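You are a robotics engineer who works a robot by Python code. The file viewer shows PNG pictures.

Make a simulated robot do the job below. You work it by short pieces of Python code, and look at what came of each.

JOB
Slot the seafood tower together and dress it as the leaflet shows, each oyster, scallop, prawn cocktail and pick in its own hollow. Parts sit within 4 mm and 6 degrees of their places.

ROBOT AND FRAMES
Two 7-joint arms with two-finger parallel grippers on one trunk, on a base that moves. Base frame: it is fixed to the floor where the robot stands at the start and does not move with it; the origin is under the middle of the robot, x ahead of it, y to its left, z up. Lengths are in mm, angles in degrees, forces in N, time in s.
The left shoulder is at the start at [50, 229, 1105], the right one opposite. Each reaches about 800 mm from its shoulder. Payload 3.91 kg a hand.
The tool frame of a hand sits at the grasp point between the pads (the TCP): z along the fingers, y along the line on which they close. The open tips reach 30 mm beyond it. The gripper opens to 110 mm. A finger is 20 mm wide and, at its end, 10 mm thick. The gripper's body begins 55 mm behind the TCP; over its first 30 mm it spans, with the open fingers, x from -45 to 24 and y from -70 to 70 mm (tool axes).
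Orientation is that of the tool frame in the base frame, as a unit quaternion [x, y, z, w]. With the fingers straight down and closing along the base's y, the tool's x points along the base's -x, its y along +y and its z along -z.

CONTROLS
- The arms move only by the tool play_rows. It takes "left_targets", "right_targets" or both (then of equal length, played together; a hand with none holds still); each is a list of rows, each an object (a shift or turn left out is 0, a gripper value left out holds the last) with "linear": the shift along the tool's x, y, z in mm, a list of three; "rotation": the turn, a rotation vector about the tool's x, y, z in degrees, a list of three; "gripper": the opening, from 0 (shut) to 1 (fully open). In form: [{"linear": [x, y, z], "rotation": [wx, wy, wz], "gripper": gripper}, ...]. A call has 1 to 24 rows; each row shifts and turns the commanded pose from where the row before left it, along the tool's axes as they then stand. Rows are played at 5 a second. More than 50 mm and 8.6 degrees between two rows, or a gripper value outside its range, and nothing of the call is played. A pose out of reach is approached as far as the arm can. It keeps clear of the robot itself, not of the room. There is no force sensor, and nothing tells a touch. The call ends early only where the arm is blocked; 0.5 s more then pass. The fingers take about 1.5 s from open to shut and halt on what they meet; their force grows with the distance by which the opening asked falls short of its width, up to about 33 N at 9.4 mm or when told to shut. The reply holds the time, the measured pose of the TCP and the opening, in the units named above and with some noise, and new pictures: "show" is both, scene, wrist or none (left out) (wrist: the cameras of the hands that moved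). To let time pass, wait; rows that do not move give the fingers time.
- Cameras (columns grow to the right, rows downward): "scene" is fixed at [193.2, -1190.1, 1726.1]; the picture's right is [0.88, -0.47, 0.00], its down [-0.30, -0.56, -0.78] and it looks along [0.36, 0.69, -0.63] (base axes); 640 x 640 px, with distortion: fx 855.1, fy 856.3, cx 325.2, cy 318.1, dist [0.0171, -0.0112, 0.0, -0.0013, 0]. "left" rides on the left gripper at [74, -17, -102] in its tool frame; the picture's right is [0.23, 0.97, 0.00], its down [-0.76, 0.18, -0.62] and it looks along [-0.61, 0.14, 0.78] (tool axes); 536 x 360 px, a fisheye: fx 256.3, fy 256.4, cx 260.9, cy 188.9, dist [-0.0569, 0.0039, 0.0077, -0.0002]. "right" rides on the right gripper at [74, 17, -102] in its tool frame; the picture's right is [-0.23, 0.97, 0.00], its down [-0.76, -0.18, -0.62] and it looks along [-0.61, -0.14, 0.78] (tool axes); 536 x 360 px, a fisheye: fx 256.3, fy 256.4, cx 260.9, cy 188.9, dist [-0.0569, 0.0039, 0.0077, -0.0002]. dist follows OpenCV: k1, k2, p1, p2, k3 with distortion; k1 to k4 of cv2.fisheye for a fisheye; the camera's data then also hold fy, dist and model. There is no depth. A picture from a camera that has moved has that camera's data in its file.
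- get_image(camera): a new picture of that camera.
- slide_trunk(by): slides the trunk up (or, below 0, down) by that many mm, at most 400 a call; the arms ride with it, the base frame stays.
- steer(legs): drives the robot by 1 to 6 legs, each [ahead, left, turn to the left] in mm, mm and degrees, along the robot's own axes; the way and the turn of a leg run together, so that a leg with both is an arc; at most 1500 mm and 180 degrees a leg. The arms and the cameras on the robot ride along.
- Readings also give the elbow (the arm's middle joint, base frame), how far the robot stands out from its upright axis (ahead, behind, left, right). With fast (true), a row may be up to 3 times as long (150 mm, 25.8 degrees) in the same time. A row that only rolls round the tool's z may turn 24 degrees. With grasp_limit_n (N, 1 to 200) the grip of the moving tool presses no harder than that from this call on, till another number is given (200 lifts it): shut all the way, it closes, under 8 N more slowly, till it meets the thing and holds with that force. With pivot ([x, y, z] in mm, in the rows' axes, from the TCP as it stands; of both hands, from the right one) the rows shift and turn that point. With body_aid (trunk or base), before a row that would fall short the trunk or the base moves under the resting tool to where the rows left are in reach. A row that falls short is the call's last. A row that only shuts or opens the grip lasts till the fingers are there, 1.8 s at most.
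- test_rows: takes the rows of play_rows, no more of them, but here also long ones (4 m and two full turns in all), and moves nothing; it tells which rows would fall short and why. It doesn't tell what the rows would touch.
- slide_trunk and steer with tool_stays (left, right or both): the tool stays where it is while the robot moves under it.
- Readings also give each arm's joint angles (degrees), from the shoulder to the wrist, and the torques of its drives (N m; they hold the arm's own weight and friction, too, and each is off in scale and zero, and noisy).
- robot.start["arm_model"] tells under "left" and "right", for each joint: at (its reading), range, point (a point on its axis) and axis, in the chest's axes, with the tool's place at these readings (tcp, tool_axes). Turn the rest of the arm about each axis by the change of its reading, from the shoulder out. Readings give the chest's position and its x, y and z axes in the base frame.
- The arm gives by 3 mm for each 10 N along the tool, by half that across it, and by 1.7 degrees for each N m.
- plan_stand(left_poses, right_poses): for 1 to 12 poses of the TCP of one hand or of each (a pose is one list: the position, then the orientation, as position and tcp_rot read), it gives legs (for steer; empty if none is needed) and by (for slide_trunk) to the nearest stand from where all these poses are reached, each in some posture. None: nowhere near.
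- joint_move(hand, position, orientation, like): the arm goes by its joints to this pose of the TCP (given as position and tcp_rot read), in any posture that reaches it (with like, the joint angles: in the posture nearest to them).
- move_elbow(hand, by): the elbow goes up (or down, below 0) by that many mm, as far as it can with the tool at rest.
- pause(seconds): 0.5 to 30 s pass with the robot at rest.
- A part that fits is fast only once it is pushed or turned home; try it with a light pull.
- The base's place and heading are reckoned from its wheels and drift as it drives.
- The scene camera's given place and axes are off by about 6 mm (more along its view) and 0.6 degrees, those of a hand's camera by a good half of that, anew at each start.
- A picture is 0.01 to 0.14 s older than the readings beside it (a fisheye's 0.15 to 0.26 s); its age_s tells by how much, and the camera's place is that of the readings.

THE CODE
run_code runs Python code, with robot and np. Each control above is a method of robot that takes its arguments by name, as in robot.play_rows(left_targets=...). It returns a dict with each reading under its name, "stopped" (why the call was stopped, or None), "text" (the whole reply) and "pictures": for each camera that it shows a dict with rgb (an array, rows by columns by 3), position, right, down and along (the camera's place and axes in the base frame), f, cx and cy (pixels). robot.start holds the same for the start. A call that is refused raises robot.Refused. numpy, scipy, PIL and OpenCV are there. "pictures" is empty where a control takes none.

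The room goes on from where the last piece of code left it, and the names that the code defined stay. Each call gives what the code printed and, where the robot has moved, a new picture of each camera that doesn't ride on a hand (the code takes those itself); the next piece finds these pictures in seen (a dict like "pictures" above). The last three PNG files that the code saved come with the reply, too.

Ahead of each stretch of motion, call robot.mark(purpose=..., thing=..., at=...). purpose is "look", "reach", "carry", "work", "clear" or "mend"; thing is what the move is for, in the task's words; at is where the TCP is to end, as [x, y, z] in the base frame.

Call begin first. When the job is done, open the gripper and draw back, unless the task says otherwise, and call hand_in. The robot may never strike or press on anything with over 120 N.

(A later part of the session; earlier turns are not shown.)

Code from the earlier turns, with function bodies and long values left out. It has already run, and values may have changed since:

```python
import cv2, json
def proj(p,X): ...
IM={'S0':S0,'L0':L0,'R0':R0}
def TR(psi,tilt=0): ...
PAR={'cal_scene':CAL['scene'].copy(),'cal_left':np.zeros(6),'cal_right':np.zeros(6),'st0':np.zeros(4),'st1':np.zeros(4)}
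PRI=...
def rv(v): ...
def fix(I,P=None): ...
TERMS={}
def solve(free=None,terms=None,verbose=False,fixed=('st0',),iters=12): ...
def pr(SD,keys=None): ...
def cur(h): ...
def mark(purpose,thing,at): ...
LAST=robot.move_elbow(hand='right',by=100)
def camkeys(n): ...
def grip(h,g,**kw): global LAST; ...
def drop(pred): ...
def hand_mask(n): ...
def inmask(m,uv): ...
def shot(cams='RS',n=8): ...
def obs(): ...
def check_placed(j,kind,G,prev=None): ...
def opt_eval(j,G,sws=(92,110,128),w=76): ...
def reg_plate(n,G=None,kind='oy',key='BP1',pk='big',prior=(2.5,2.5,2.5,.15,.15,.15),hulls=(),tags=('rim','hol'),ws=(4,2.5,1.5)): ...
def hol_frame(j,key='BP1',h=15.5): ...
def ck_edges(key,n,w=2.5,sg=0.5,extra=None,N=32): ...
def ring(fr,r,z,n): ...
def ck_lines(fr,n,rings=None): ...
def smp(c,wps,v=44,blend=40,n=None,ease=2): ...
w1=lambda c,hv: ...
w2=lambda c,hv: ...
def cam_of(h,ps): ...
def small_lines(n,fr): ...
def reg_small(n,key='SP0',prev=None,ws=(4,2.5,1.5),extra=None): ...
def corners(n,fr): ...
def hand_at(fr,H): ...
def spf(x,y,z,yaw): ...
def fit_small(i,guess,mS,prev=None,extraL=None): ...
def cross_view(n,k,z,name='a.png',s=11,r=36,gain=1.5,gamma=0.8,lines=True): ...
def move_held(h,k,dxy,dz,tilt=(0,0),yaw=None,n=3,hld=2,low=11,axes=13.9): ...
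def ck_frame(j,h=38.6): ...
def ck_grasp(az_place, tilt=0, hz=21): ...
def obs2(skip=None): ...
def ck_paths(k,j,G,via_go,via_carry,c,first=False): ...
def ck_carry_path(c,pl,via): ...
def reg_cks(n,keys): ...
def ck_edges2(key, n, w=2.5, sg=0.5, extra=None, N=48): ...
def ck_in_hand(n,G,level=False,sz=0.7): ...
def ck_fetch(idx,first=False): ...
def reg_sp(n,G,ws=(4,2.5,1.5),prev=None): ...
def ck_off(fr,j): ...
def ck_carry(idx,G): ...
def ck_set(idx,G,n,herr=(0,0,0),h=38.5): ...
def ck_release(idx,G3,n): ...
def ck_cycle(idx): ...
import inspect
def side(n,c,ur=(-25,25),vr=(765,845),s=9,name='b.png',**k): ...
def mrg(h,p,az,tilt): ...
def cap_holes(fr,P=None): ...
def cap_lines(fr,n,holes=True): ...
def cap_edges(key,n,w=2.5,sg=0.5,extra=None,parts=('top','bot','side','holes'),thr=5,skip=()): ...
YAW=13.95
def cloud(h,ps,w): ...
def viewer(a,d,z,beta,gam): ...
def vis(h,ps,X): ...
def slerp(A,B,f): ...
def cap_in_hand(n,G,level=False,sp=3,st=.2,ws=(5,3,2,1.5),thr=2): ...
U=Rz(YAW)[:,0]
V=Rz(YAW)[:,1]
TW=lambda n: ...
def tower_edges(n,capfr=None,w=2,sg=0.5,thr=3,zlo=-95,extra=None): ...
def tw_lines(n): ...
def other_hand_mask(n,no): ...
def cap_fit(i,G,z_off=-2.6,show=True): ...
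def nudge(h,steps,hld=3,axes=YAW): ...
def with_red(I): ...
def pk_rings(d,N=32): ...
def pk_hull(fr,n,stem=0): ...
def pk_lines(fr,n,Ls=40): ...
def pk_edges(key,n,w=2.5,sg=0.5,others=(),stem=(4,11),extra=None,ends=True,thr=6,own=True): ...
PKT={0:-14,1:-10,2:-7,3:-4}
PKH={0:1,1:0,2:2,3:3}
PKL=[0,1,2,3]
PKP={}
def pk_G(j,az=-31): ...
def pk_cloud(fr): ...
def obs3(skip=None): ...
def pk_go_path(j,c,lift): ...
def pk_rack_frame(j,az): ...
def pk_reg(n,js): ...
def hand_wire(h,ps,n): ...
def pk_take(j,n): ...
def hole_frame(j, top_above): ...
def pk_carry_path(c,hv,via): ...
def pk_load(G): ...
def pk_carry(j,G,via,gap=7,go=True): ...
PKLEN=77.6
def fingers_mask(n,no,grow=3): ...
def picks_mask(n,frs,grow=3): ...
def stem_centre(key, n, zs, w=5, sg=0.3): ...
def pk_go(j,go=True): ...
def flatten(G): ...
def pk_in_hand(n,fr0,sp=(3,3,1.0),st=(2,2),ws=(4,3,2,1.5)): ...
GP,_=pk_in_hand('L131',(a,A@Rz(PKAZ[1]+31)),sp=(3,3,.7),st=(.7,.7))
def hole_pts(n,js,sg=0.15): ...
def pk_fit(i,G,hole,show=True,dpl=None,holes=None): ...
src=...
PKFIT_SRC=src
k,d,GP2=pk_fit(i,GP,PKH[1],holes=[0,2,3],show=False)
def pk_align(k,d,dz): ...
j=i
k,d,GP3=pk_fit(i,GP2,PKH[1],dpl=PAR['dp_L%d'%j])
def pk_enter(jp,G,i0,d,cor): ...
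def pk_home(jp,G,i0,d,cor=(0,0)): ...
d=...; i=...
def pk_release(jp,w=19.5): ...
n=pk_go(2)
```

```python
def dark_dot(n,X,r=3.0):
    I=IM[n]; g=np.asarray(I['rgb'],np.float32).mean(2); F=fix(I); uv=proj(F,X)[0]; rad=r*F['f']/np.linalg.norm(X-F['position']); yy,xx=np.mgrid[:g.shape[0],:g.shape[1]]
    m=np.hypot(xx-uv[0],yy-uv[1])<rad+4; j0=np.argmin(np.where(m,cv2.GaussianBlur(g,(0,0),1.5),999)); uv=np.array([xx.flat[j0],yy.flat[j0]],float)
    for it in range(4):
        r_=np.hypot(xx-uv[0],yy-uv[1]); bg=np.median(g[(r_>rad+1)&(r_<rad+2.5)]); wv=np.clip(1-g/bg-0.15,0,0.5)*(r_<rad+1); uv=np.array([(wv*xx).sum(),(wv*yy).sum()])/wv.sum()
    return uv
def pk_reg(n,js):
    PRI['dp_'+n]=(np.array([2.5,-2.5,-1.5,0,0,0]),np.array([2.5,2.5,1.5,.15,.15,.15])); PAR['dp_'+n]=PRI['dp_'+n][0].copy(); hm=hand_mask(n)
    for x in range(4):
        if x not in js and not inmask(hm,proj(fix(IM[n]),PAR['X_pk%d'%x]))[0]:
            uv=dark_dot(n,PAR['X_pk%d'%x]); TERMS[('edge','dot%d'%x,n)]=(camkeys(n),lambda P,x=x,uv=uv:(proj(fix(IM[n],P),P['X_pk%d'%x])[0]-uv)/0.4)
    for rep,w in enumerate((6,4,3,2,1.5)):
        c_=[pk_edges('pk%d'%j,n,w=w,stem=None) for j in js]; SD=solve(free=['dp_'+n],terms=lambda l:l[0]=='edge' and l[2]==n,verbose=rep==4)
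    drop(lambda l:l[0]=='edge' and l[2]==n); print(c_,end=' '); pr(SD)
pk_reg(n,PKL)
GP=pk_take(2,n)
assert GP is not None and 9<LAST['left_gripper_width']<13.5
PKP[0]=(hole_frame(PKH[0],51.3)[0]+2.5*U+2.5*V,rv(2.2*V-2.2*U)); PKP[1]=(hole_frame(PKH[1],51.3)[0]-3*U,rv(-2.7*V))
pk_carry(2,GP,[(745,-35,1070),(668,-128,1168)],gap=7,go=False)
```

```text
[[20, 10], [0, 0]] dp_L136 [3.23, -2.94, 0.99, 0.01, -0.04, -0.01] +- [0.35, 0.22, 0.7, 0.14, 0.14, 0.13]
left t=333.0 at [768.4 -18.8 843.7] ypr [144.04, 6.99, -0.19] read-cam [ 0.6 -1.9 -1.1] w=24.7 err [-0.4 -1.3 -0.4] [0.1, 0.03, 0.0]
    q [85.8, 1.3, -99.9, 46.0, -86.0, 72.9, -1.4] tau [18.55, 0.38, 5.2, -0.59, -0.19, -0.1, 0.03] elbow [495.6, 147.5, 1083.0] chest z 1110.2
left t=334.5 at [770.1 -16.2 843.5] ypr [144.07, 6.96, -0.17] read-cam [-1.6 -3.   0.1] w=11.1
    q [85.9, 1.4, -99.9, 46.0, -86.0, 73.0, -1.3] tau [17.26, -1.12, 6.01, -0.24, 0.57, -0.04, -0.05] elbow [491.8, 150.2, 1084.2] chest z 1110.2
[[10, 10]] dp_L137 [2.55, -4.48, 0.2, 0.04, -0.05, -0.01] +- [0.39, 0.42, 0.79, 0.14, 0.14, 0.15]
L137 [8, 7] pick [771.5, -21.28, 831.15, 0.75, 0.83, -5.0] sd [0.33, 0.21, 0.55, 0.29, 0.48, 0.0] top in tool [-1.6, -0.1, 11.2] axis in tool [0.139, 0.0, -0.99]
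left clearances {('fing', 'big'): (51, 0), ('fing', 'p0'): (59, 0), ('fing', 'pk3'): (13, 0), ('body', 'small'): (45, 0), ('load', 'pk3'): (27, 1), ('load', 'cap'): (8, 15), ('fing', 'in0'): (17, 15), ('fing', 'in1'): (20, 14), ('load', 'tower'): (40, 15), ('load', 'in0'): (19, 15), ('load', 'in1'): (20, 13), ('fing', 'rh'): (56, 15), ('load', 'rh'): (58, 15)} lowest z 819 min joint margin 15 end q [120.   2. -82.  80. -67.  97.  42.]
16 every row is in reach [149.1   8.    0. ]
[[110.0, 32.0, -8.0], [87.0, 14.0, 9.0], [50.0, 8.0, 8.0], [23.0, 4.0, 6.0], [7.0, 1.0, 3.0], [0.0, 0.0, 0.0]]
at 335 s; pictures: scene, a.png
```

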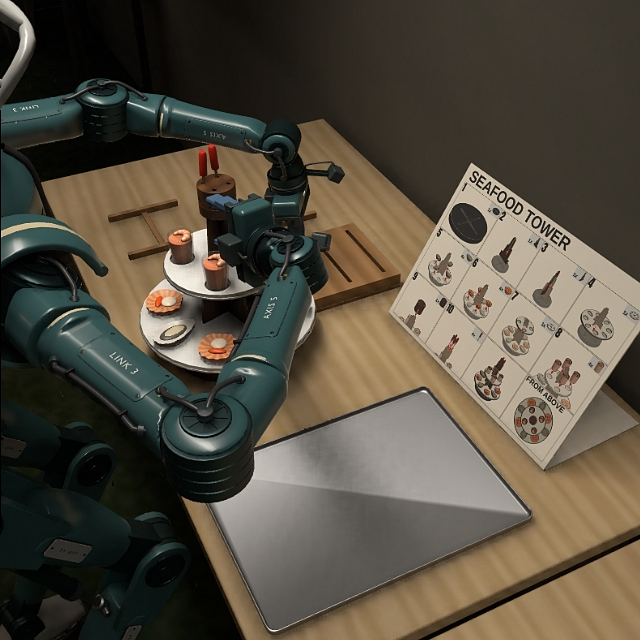

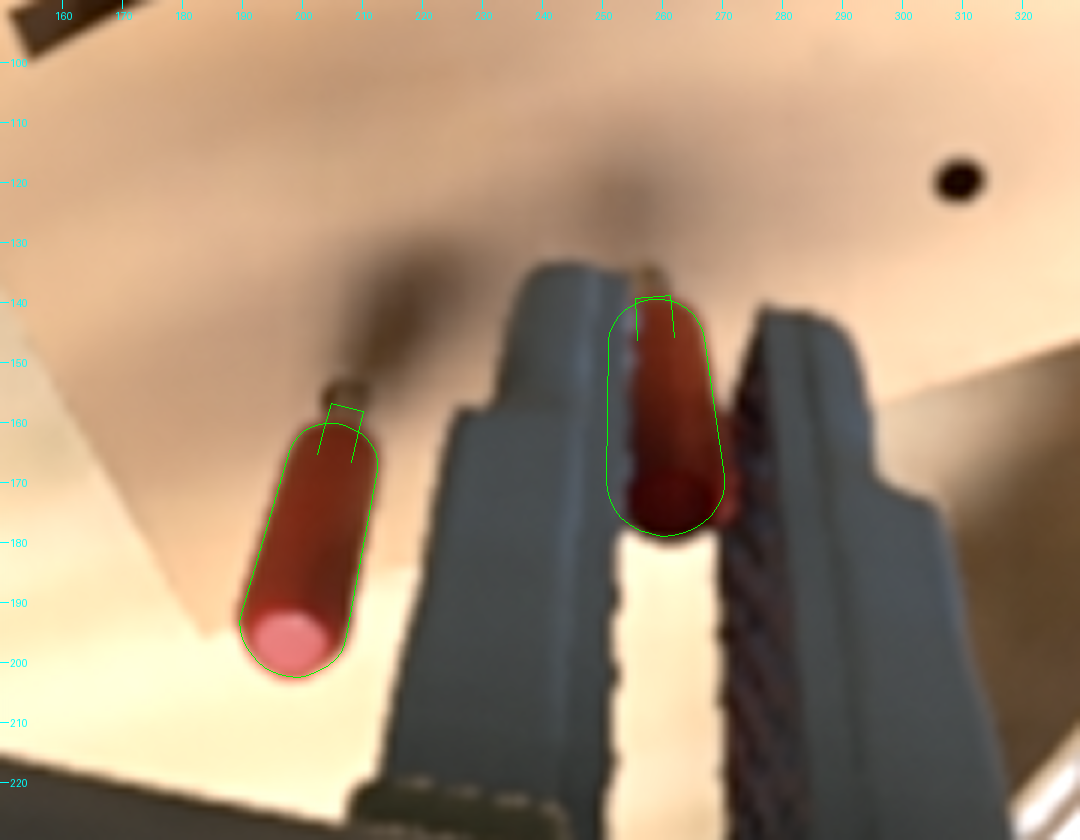

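```python
BIAS=np.array([2.0,-3.3,-2.3])
i=pk_carry(2,GP,[(745,-35,1070),(668,-128,1168)],gap=6)
k,d,GP2=pk_fit(i,GP,PKH[2])
```

```text
left clearances {('fing', 'big'): (52, 0), ('fing', 'pk3'): (14, 0), ('body', 'small'): (45, 0), ('load', 'pk3'): (27, 1), ('load', 'cap'): (7, 15), ('fing', 'in0'): (16, 15), ('fing', 'in1'): (19, 14), ('load', 'tower'): (39, 15), ('load', 'in0'): (19, 15), ('load', 'in1'): (19, 13), ('fing', 'rh'): (55, 15), ('load', 'rh'): (58, 15)} lowest z 820 min joint margin 15 end q [120.   2. -82.  81. -67.  97.  42.]
16 every row is in reach [149.1   8.    0. ]
[[110.0, 32.0, -6.0], [86.0, 14.0, 10.0], [50.0, 8.0, 9.0], [23.0, 4.0, 7.0], [7.0, 1.0, 3.0], [0.0, 0.0, 0.0]]
left t=338.9 at [ 568.8 -144.2 1157.9] ypr [149.27, 8.03, 0.25] read-cam [ 0.7 -1.5 -0.9] w=10.9 err [-3.3 -1.1  2.2] [-0.23, 0.09, 0.16]
    q [121.5, 2.6, -82.7, 80.9, -64.9, 96.2, 42.1] tau [12.12, 3.93, 6.08, -3.1, -0.27, 0.03, -0.09] elbow [448.5, 147.3, 1270.8] chest z 1106.9
[{'top': 29}, 1, {'top': 18, 'bot': 24, 'side': 24}] [[9, 6], [8], 8, 3]
PW138 [571.01, -147.91, 1143.18, -0.77, -0.8, 0.12] +- [0.33, 0.36, 0.29, 0.35, 0.33, 0.0]
dp_L138 [2.81, -3.8, -2.53, -0.04, 0.08, 0.01] +- [0.32, 0.35, 0.64, 0.2, 0.18, 0.19]
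dp_R138 [-1.1, 2.98, -2.62, -0.41, -0.7, -0.01] +- [0.39, 0.37, 0.36, 0.16, 0.13, 0.19]
CAP [583.67, -129.77, 1058.6, 0.0, -0.0, 14.89] +- [0.0, 0.0, 0.0, 0.0, 0.0, 3.0]
tip from hole (u,v,z) [-2.51, -2.02, 6.99] axis at cap top [-2.44, -2.14] lean (u,v) deg [-0.59, 0.94]
at 339 s; pictures: scene, a.png, b.png
```

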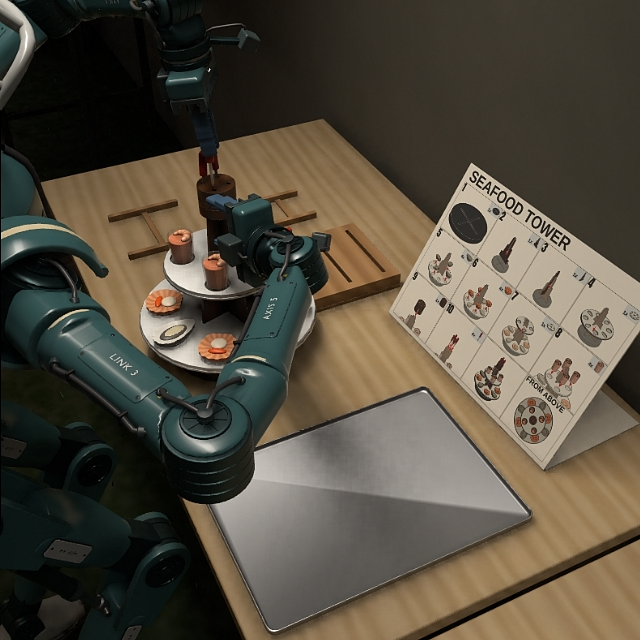

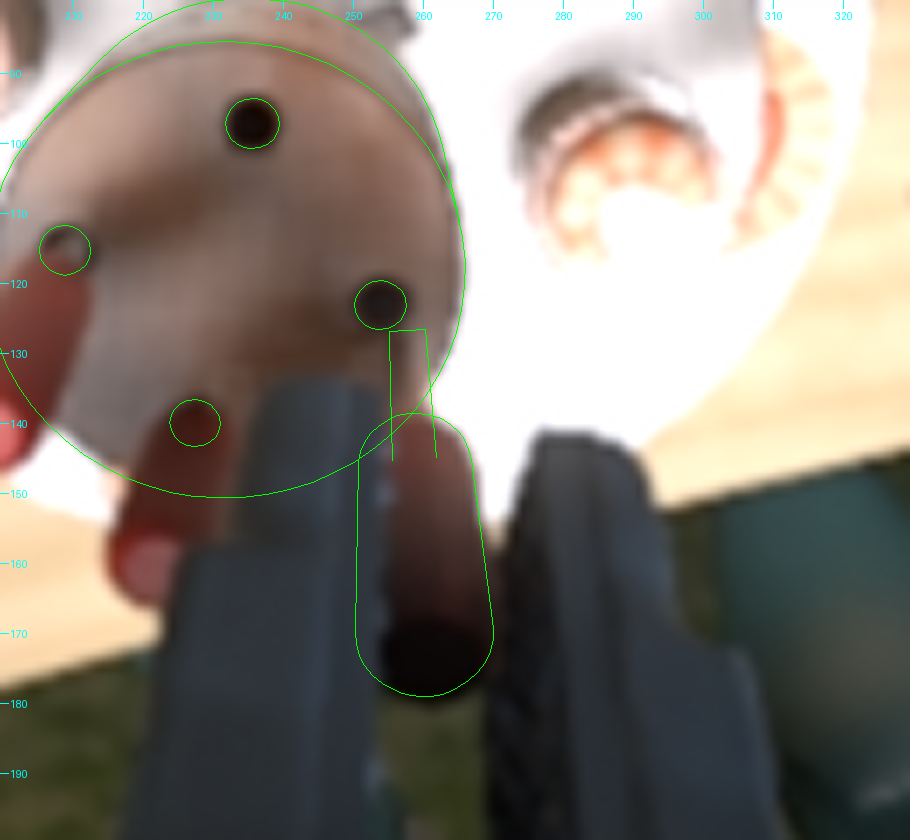

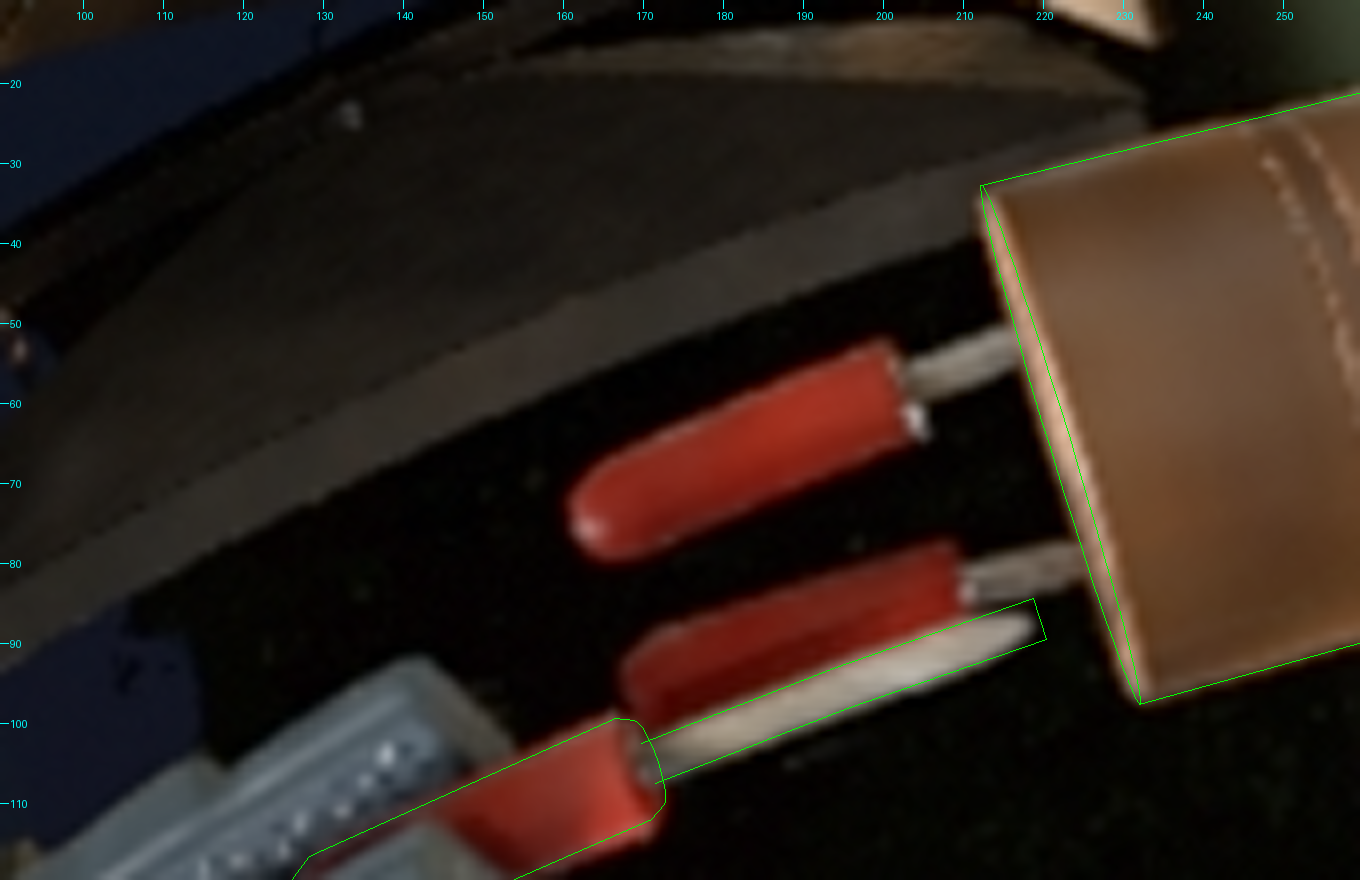

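```python
nudge('left',[(0.9,0.7,-1.5),(1.8,1.5,-3.2),(1.8,1.5,-4.0)],hld=2)
j=i; i=shot('LR',12); k,d,GP3=pk_fit(i,GP2,PKH[2],dpl=PAR['dp_L%d'%j])
if np.hypot(d[0],d[1])<1.6 and d[2]>0.5:
    i,d,GP3=pk_enter(2,GP2,i,d,(-0.6*d[0],-0.6*d[1]))
    if d[2]<-3 and np.hypot(d[0],d[1])<1.6: i,d,GP3=pk_home(2,GP2,i,d,cor=(0.5-0.5*d[0],-0.6-0.5*d[1]))
```

```text
left t=340.0 at [ 572.7 -142.2 1155. ] ypr [149.38, 8.12, 0.39] read-cam [-1.1 -1.5 -1.9] w=10.9 err [2.6 0.  1.1] [-0.16, -0.0, 0.09]
    q [121.0, 3.0, -83.0, 81.3, -65.3, 95.8, 41.8] tau [12.44, 3.17, 5.98, -3.23, -0.32, 0.05, -0.09] elbow [449.0, 149.1, 1268.9] chest z 1106.9
[{'top': 28}, 1, {'top': 18, 'bot': 23, 'side': 24}] [[9, 5], [8], 7, 3]
PW139 [572.87, -144.65, 1139.37, -1.09, -0.82, 0.21] +- [0.34, 0.35, 0.29, 0.35, 0.36, 0.0]
dp_L139 [0.8, -2.49, -3.59, -0.06, 0.17, 0.0] +- [0.32, 0.34, 0.66, 0.2, 0.18, 0.19]
dp_R139 [-1.15, 2.89, -2.66, -0.36, -0.69, -0.01] +- [0.39, 0.38, 0.36, 0.16, 0.14, 0.19]
CAP [583.67, -129.77, 1058.6, 0.0, -0.0, 14.99] +- [0.0, 0.0, 0.0, 0.0, 0.0, 3.0]
tip from hole (u,v,z) [-0.01, 0.29, 3.19] axis at cap top [0.02, 0.22] lean (u,v) deg [-0.54, 1.26]
left t=341.3 at [ 572.9 -142.4 1145.4] ypr [149.3, 8.03, 0.19] read-cam [ 0.6 -1.2 -0.5] w=10.9 err [ 0.1  0.  -0.9] [0.21, -0.02, -0.06]
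    q [120.3, 3.1, -83.5, 82.3, -65.8, 94.9, 42.3] tau [12.56, 2.86, 6.03, -3.13, -0.29, -0.07, -0.09] elbow [454.8, 149.8, 1267.9] chest z 1106.9
  big ('edge', 'PW140s', 'R140') 1.9
[{'top': 27}, 1, {'top': 17, 'bot': 24, 'side': 24}] [[9, 7], [7], 7, 3]
PW140 [573.74, -145.63, 1132.08, -0.95, -1.22, 0.17] +- [0.33, 0.33, 0.27, 0.35, 0.38, 0.0]
dp_L140 [1.59, -3.38, -1.5, -0.01, 0.03, 0.03] +- [0.3, 0.32, 0.63, 0.2, 0.18, 0.19]
dp_R140 [-1.1, 2.98, -2.63, -0.37, -0.59, 0.01] +- [0.39, 0.38, 0.36, 0.16, 0.14, 0.19]
CAP [583.67, -129.77, 1058.6, 0.0, -0.0, 15.07] +- [0.0, 0.0, 0.0, 0.0, 0.0, 3.0]
tip from hole (u,v,z) [1.15, -0.8, -4.09] axis at cap top [1.08, -0.71] lean (u,v) deg [-0.96, 1.21]
left t=342.8 at [ 572.1 -141.8 1122.3] ypr [149.32, 7.97, 0.38] read-cam [-2.  -1.   0.7] w=10.9 err [-0.8  0.8 -0.9] [-0.13, 0.14, 0.0]
    q [118.4, 4.0, -84.8, 85.6, -67.3, 92.6, 43.8] tau [11.8, 1.91, 5.22, -2.93, -0.27, -0.08, -0.04] elbow [455.5, 155.9, 1255.6] chest z 1107.0
  big ('edge', 'hole3', 'L141') [-1.8 -5.6]
  big ('edge', 'PW141b', 'R141') [-2.5  2.3  0.7]
[{'top': 24}, 1, {'top': 17, 'bot': 24, 'side': 24}] [[10, 6], [8], 0, 3]
PW141 [572.51, -144.55, 1110.06, -0.89, -0.62, 0.27] +- [0.34, 0.29, 0.31, 0.43, 0.64, 0.0]
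dp_L141 [1.6, -2.81, -0.58, 0.02, -0.04, 0.12] +- [0.27, 0.27, 0.64, 0.2, 0.2, 0.19]
dp_R141 [-0.58, 3.56, -2.16, -0.52, -0.42, 0.07] +- [0.39, 0.38, 0.36, 0.16, 0.15, 0.19]
CAP [583.68, -129.77, 1058.6, 0.0, -0.0, 15.1] +- [0.0, 0.0, 0.0, 0.0, 0.0, 3.0]
tip from hole (u,v,z) [-0.57, 0.82, -26.13] axis at cap top [-0.74, 1.29] lean (u,v) deg [-0.39, 1.01]
at 343 s; pictures: scene, a.png, b.png
```

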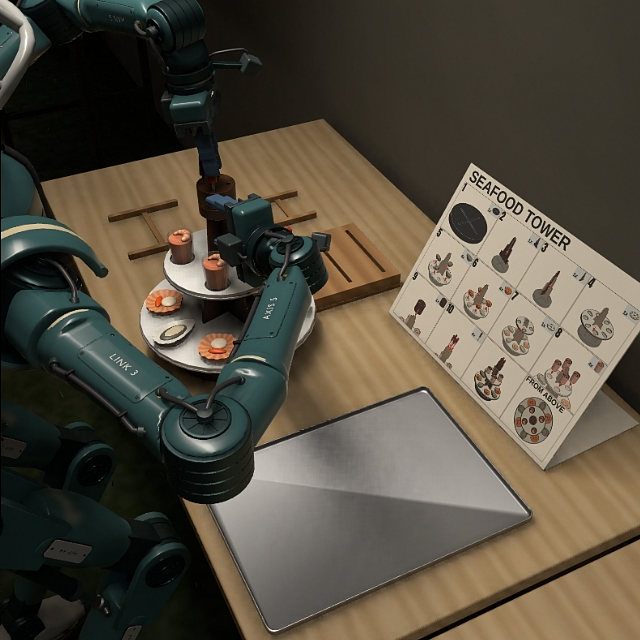

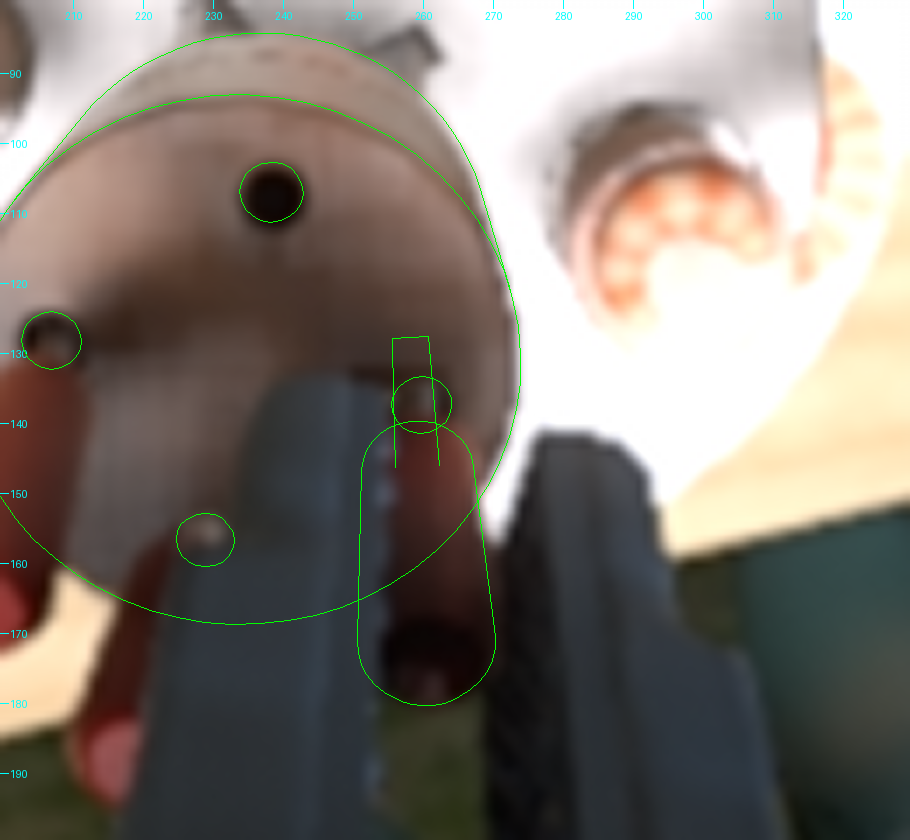

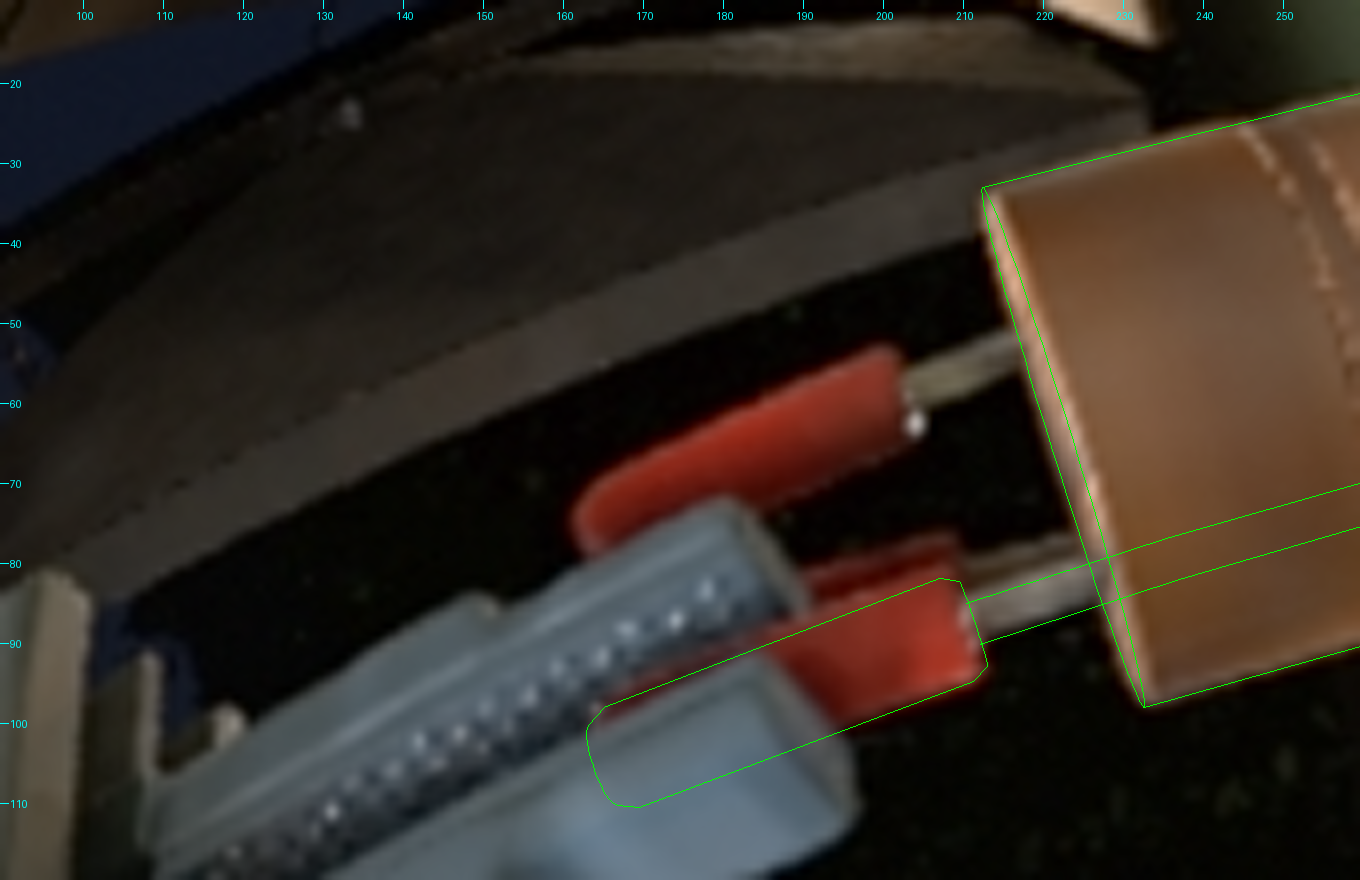

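```python
def pk_G(j,az=-31):
    R=TR(az-180,PKT[j]); return (np.array([0,0,-9.])-21*R[:,2]+4*R[:,0],R)
pk_release(2); n=pk_go(3)
```

```text
left t=343.4 at [ 573.3 -141.5 1121.2] ypr [149.41, 7.95, 0.31] read-cam [-2.6 -2.6  1.4] w=19.7
    q [118.3, 4.0, -84.9, 85.7, -67.4, 92.5, 43.9] tau [12.74, 3.63, 6.37, -2.65, -0.34, -0.09, -0.01] elbow [455.8, 155.7, 1256.2] chest z 1106.9
left clearances {('fing', 'rh'): (53, 0), ('fing', 'in0'): (16, 0), ('fing', 'in1'): (14, 0), ('fing', 'in2'): (14, 0), ('fing', 'cap'): (59, 2), ('fing', 'rack'): (34, 14)} lowest z 813 min joint margin 16 end q [  86.    2. -100.   41.  -85.   76.   -3.]
15 every row is in reach [[0.0, 0.0, 12.0], [1.0, 1.0, 35.0], [24.0, 20.0, 36.0], [52.0, 43.0, 29.0], [80.0, 66.0, 23.0]]
left t=346.9 at [773.4  14.2 875.8] ypr [148.75, 4.25, 0.1] read-cam [-0.9 -0.5 -0.8] w=25.1 err [-1.3 -3.5 -0. ] [-0.22, -0.17, -0.25]
    q [88.8, 3.3, -98.2, 44.1, -84.7, 79.2, -0.8] tau [18.85, 1.04, 4.89, -0.8, -0.15, 0.04, -0.01] elbow [494.3, 154.6, 1098.4] chest z 1106.9
[[10, 8]] dp_L142 [3.09, -2.01, -0.05, 0.01, -0.06, 0.0] +- [0.34, 0.21, 0.59, 0.13, 0.14, 0.12]
at 347 s; pictures: scene, a.png, b.png
```

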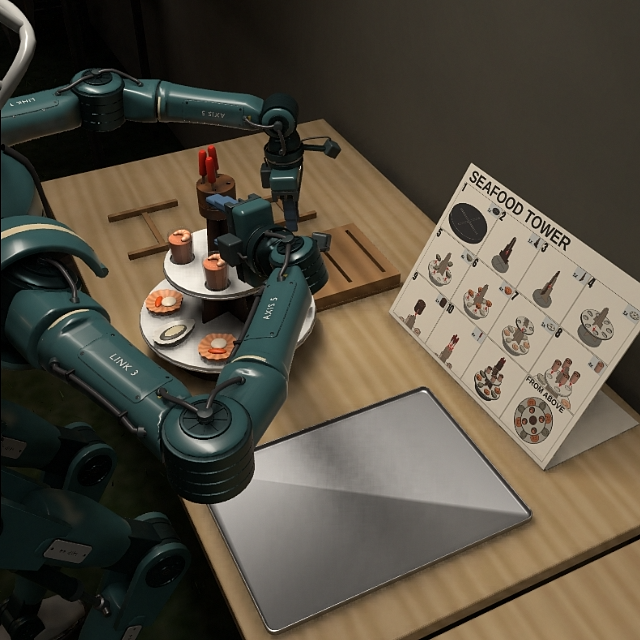

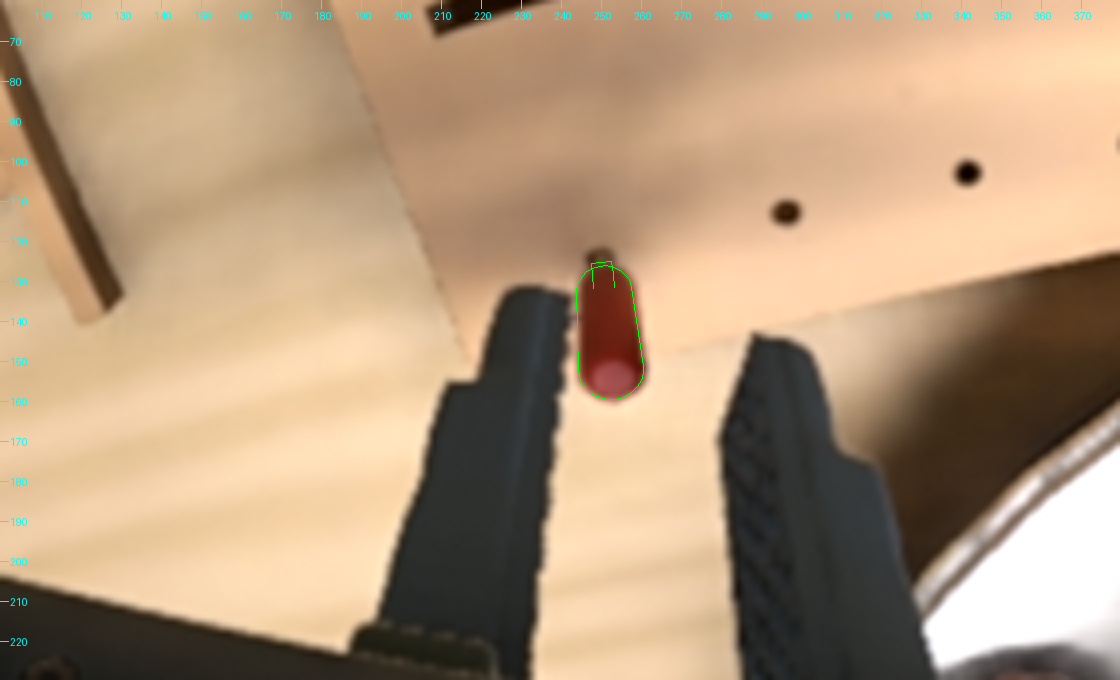

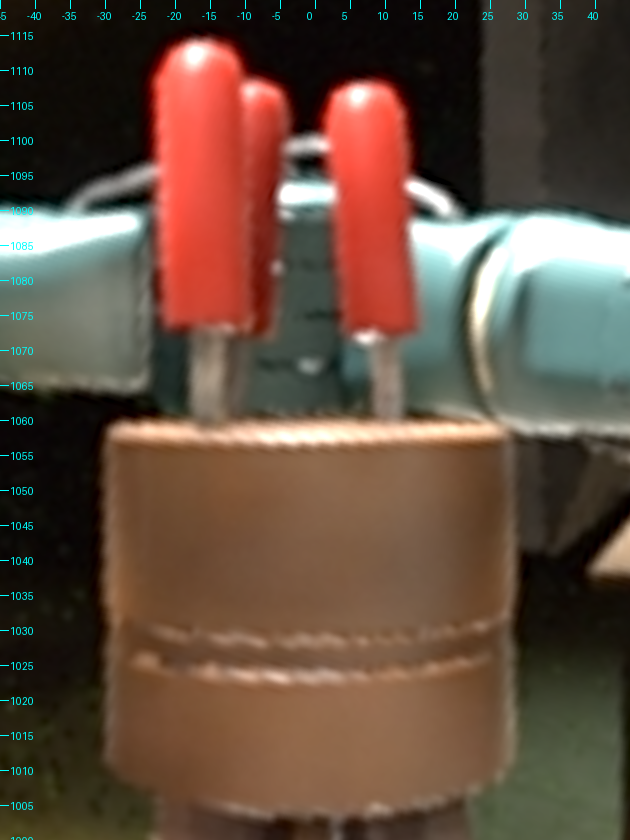

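```python
_prf=pk_rack_frame
def pk_rack_frame(j,az):
    f=_prf(j,az); return (f[0]+[-0.5,-1.2,0],f[1])
GP=pk_take(3,n)
assert GP is not None and 9<LAST['left_gripper_width']<13.5
PKP[2]=(hole_frame(PKH[2],51.3)[0]-1.5*U,rv(-1.5*V))
i=pk_carry(3,GP,[(748,-5,1070),(672,-112,1166)],gap=6)
k,d,GP2=pk_fit(i,GP,PKH[3],holes=[3])
```

```text
left t=348.1 at [772.   22.2 846.3] ypr [149.11, 3.59, -0.15] read-cam [ 0.6 -1.5 -0.9] w=25.1 err [0.  2.9 1.1] [0.28, 0.38, 0.08]
    q [86.0, 3.0, -99.2, 42.2, -85.7, 77.1, -1.8] tau [18.22, 0.01, 4.88, -1.24, -0.22, -0.09, -0.08] elbow [495.0, 162.4, 1079.7] chest z 1106.9
left t=349.5 at [772.1  22.4 846.2] ypr [149.11, 3.61, -0.21] read-cam [ 0.6 -1.5 -0.9] w=11.0
    q [85.9, 2.9, -99.2, 42.2, -85.8, 77.0, -1.8] tau [18.56, 0.05, 4.64, -0.85, -0.13, 0.03, -0.06] elbow [495.0, 162.4, 1079.7] chest z 1106.9
L143 [10, 7] pick [771.64, 21.11, 832.1, 0.48, 0.61, -0.0] sd [0.36, 0.19, 0.54, 0.28, 0.47, 0.0] top in tool [-3.9, 0.1, 12.5] axis in tool [0.075, 0.0, -0.997]
left clearances {('fing', 'in1'): (19, 15), ('load', 'cap'): (6, 15), ('load', 'in1'): (17, 15), ('fing', 'in0'): (32, 15), ('fing', 'in2'): (18, 15), ('load', 'tower'): (40, 15), ('load', 'in0'): (29, 15), ('load', 'in2'): (18, 15)} lowest z 822 min joint margin 11 end q [119.  -1. -83.  70. -67. 102.  35.]
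16 every row is in reach [149.1   4.3   0. ]
[[93.0, 56.0, -19.0], [75.0, 33.0, 2.0], [46.0, 17.0, 7.0], [21.0, 7.0, 6.0], [6.0, 2.0, 3.0], [0.0, 0.0, 0.0]]
left t=353.9 at [ 599.7 -139.4 1157.1] ypr [149.22, 4.26, 0.07] read-cam [ 0.5 -1.8 -0.2] w=10.9 err [-1.2 -1.8 -0.2] [-0.03, 0.08, 0.14]
    q [120.1, -1.0, -84.1, 70.3, -65.1, 100.5, 35.0] tau [13.08, 3.22, 5.9, -3.06, -0.2, 0.07, -0.03] elbow [455.5, 126.3, 1263.0] chest z 1106.6
[{'top': 22}, 1, {'top': 18, 'bot': 22, 'side': 24}] [[6, 6], [9], 8, 3]
PW144 [598.8, -141.1, 1141.77, -0.65, -1.07, 0.12] +- [0.31, 0.35, 0.29, 0.33, 0.3, 0.0]
dp_L144 [2.66, -3.3, -2.0, 0.02, -0.1, 0.03] +- [0.38, 0.35, 0.69, 0.2, 0.18, 0.2]
dp_R144 [-0.47, 3.04, -2.59, -0.34, -0.45, 0.02] +- [0.39, 0.38, 0.36, 0.16, 0.13, 0.19]
CAP [583.68, -129.77, 1058.6, 0.0, -0.0, 15.15] +- [0.0, 0.0, 0.0, 0.0, 0.0, 3.0]
tip from hole (u,v,z) [-0.72, -2.55, 5.59] axis at cap top [-0.63, -2.63] lean (u,v) deg [-0.88, 0.89]
at 354 s; pictures: scene, a.png, b.png
```

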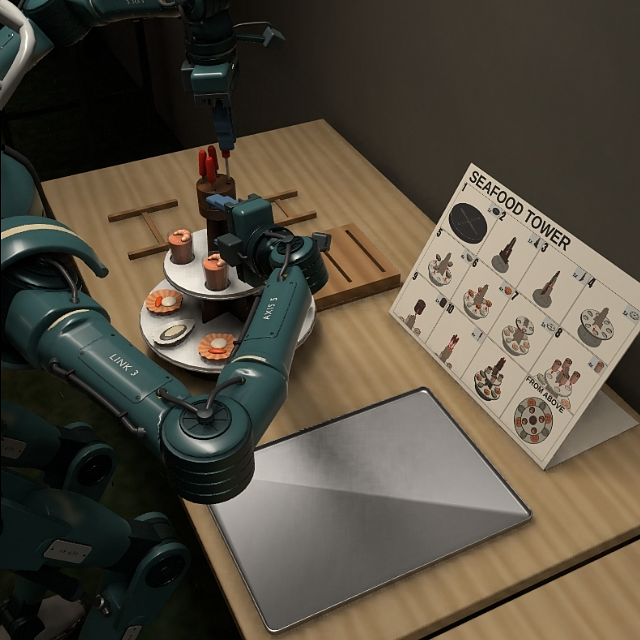

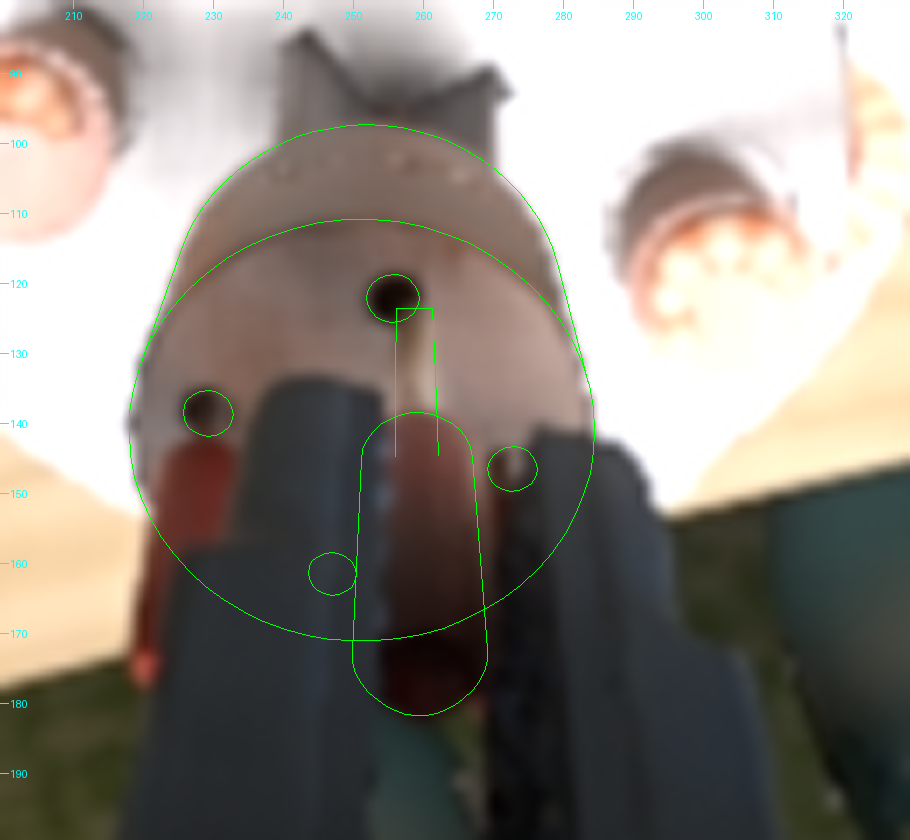

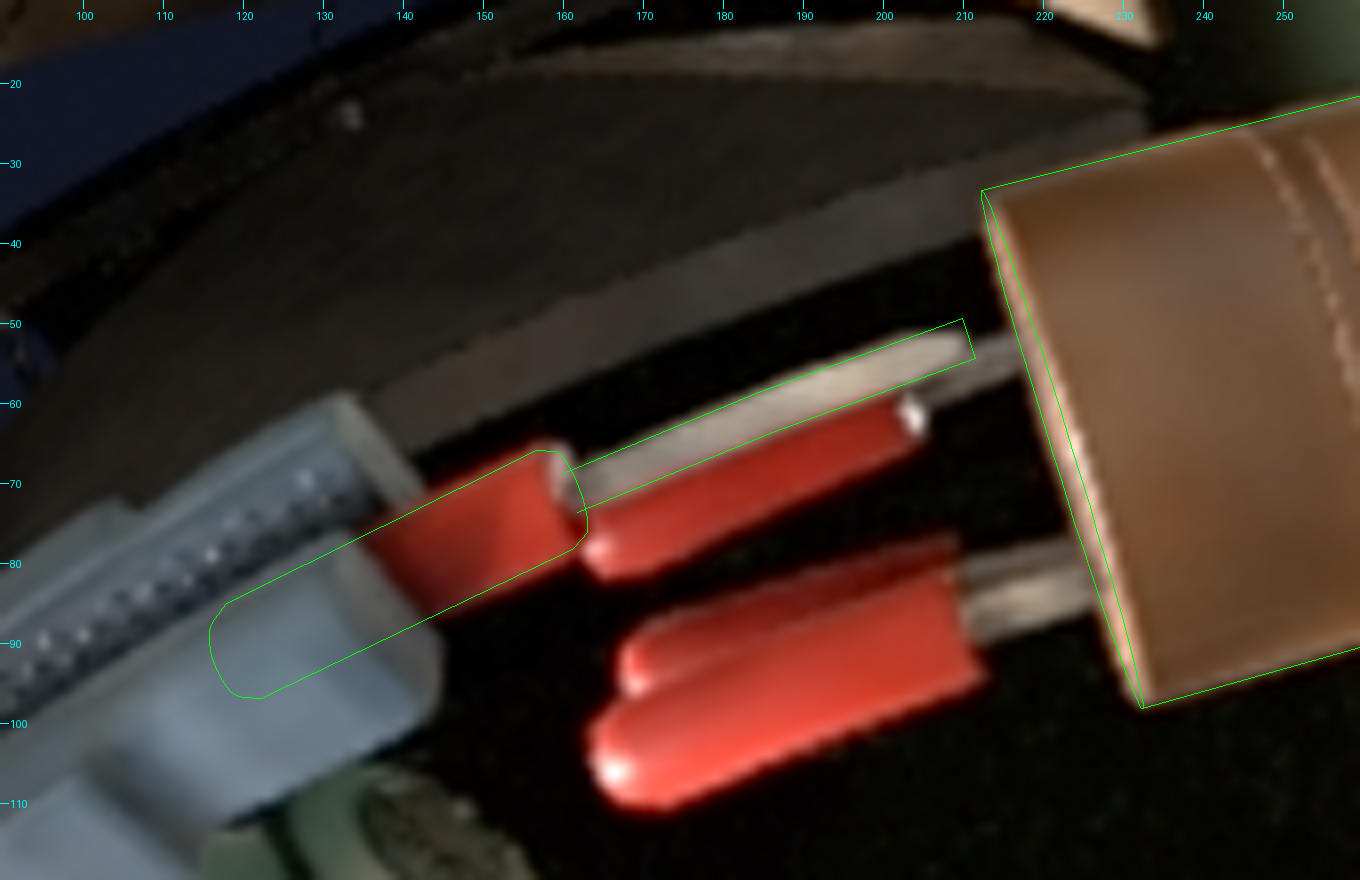

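```python
exec(PKFIT_SRC.replace("sg=1.0,parts=('top',)","sg=0.7,parts=('top','bot','side')"))
dp0=PAR['dp_L%d'%i].copy(); k,d_,_=pk_fit(i,GP,PKH[3],show=False,dpl=dp0)
nudge('left',[(0.2,0.9,-1.2),(0.4,1.7,-2.4),(0.4,1.7,-3.0)],hld=2)
j=i; i=shot('LR',12); k,d,GP3=pk_fit(i,GP2,PKH[3],dpl=dp0)
```

```text
[{'top': 21, 'bot': 21, 'side': 24}, 0, {'top': 18, 'bot': 22, 'side': 24}] [[5, 6], [9], 8, 3]
PW144 [598.59, -141.11, 1141.84, -0.78, -1.23, 0.09] +- [0.33, 0.38, 0.29, 0.31, 0.31, 0.0]
dp_L144 [2.51, -3.36, -1.74, -0.02, -0.07, 0.02] +- [0.36, 0.37, 0.64, 0.17, 0.15, 0.2]
dp_R144 [-0.54, 3.0, -2.62, -0.34, -0.51, 0.0] +- [0.39, 0.38, 0.36, 0.16, 0.14, 0.19]
CAP [583.68, -129.77, 1058.6, 0.0, -0.0, 15.22] +- [0.0, 0.0, 0.0, 0.0, 0.0, 3.0]
tip from hole (u,v,z) [-0.77, -2.75, 5.67] axis at cap top [-0.67, -2.85] lean (u,v) deg [-1.01, 1.05]
left t=355.0 at [ 599.9 -136.6 1155.6] ypr [149.16, 4.35, 0.1] read-cam [-0.1 -1.1 -1.6] w=10.9 err [0.2 1.1 1.5] [-0.07, -0.06, -0.06]
    q [119.8, -0.5, -84.2, 71.0, -65.3, 100.3, 35.0] tau [13.66, 3.94, 5.8, -2.84, -0.18, 0.02, -0.06] elbow [455.1, 129.6, 1263.8] chest z 1106.6
  big ('edge', 'PW145s', 'R145') 1.8
[{'top': 20, 'bot': 21, 'side': 24}, 0, {'top': 18, 'bot': 23, 'side': 24}] [[7, 7], [9], 8, 3]
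PW145 [598.86, -138.61, 1139.8, -0.86, -1.09, 0.04] +- [0.32, 0.37, 0.28, 0.31, 0.31, 0.0]
dp_L145 [2.43, -3.58, -2.35, -0.01, -0.0, 0.03] +- [0.35, 0.37, 0.62, 0.17, 0.15, 0.2]
dp_R145 [-0.66, 3.01, -2.58, -0.39, -0.65, -0.0] +- [0.39, 0.38, 0.36, 0.16, 0.14, 0.19]
CAP [583.68, -129.77, 1058.6, 0.0, -0.0, 15.34] +- [0.0, 0.0, 0.0, 0.0, 0.0, 3.0]
tip from hole (u,v,z) [-0.14, -0.48, 3.62] axis at cap top [-0.09, -0.55] lean (u,v) deg [-0.85, 1.1]
at 355 s; pictures: scene, a.png, b.png
```

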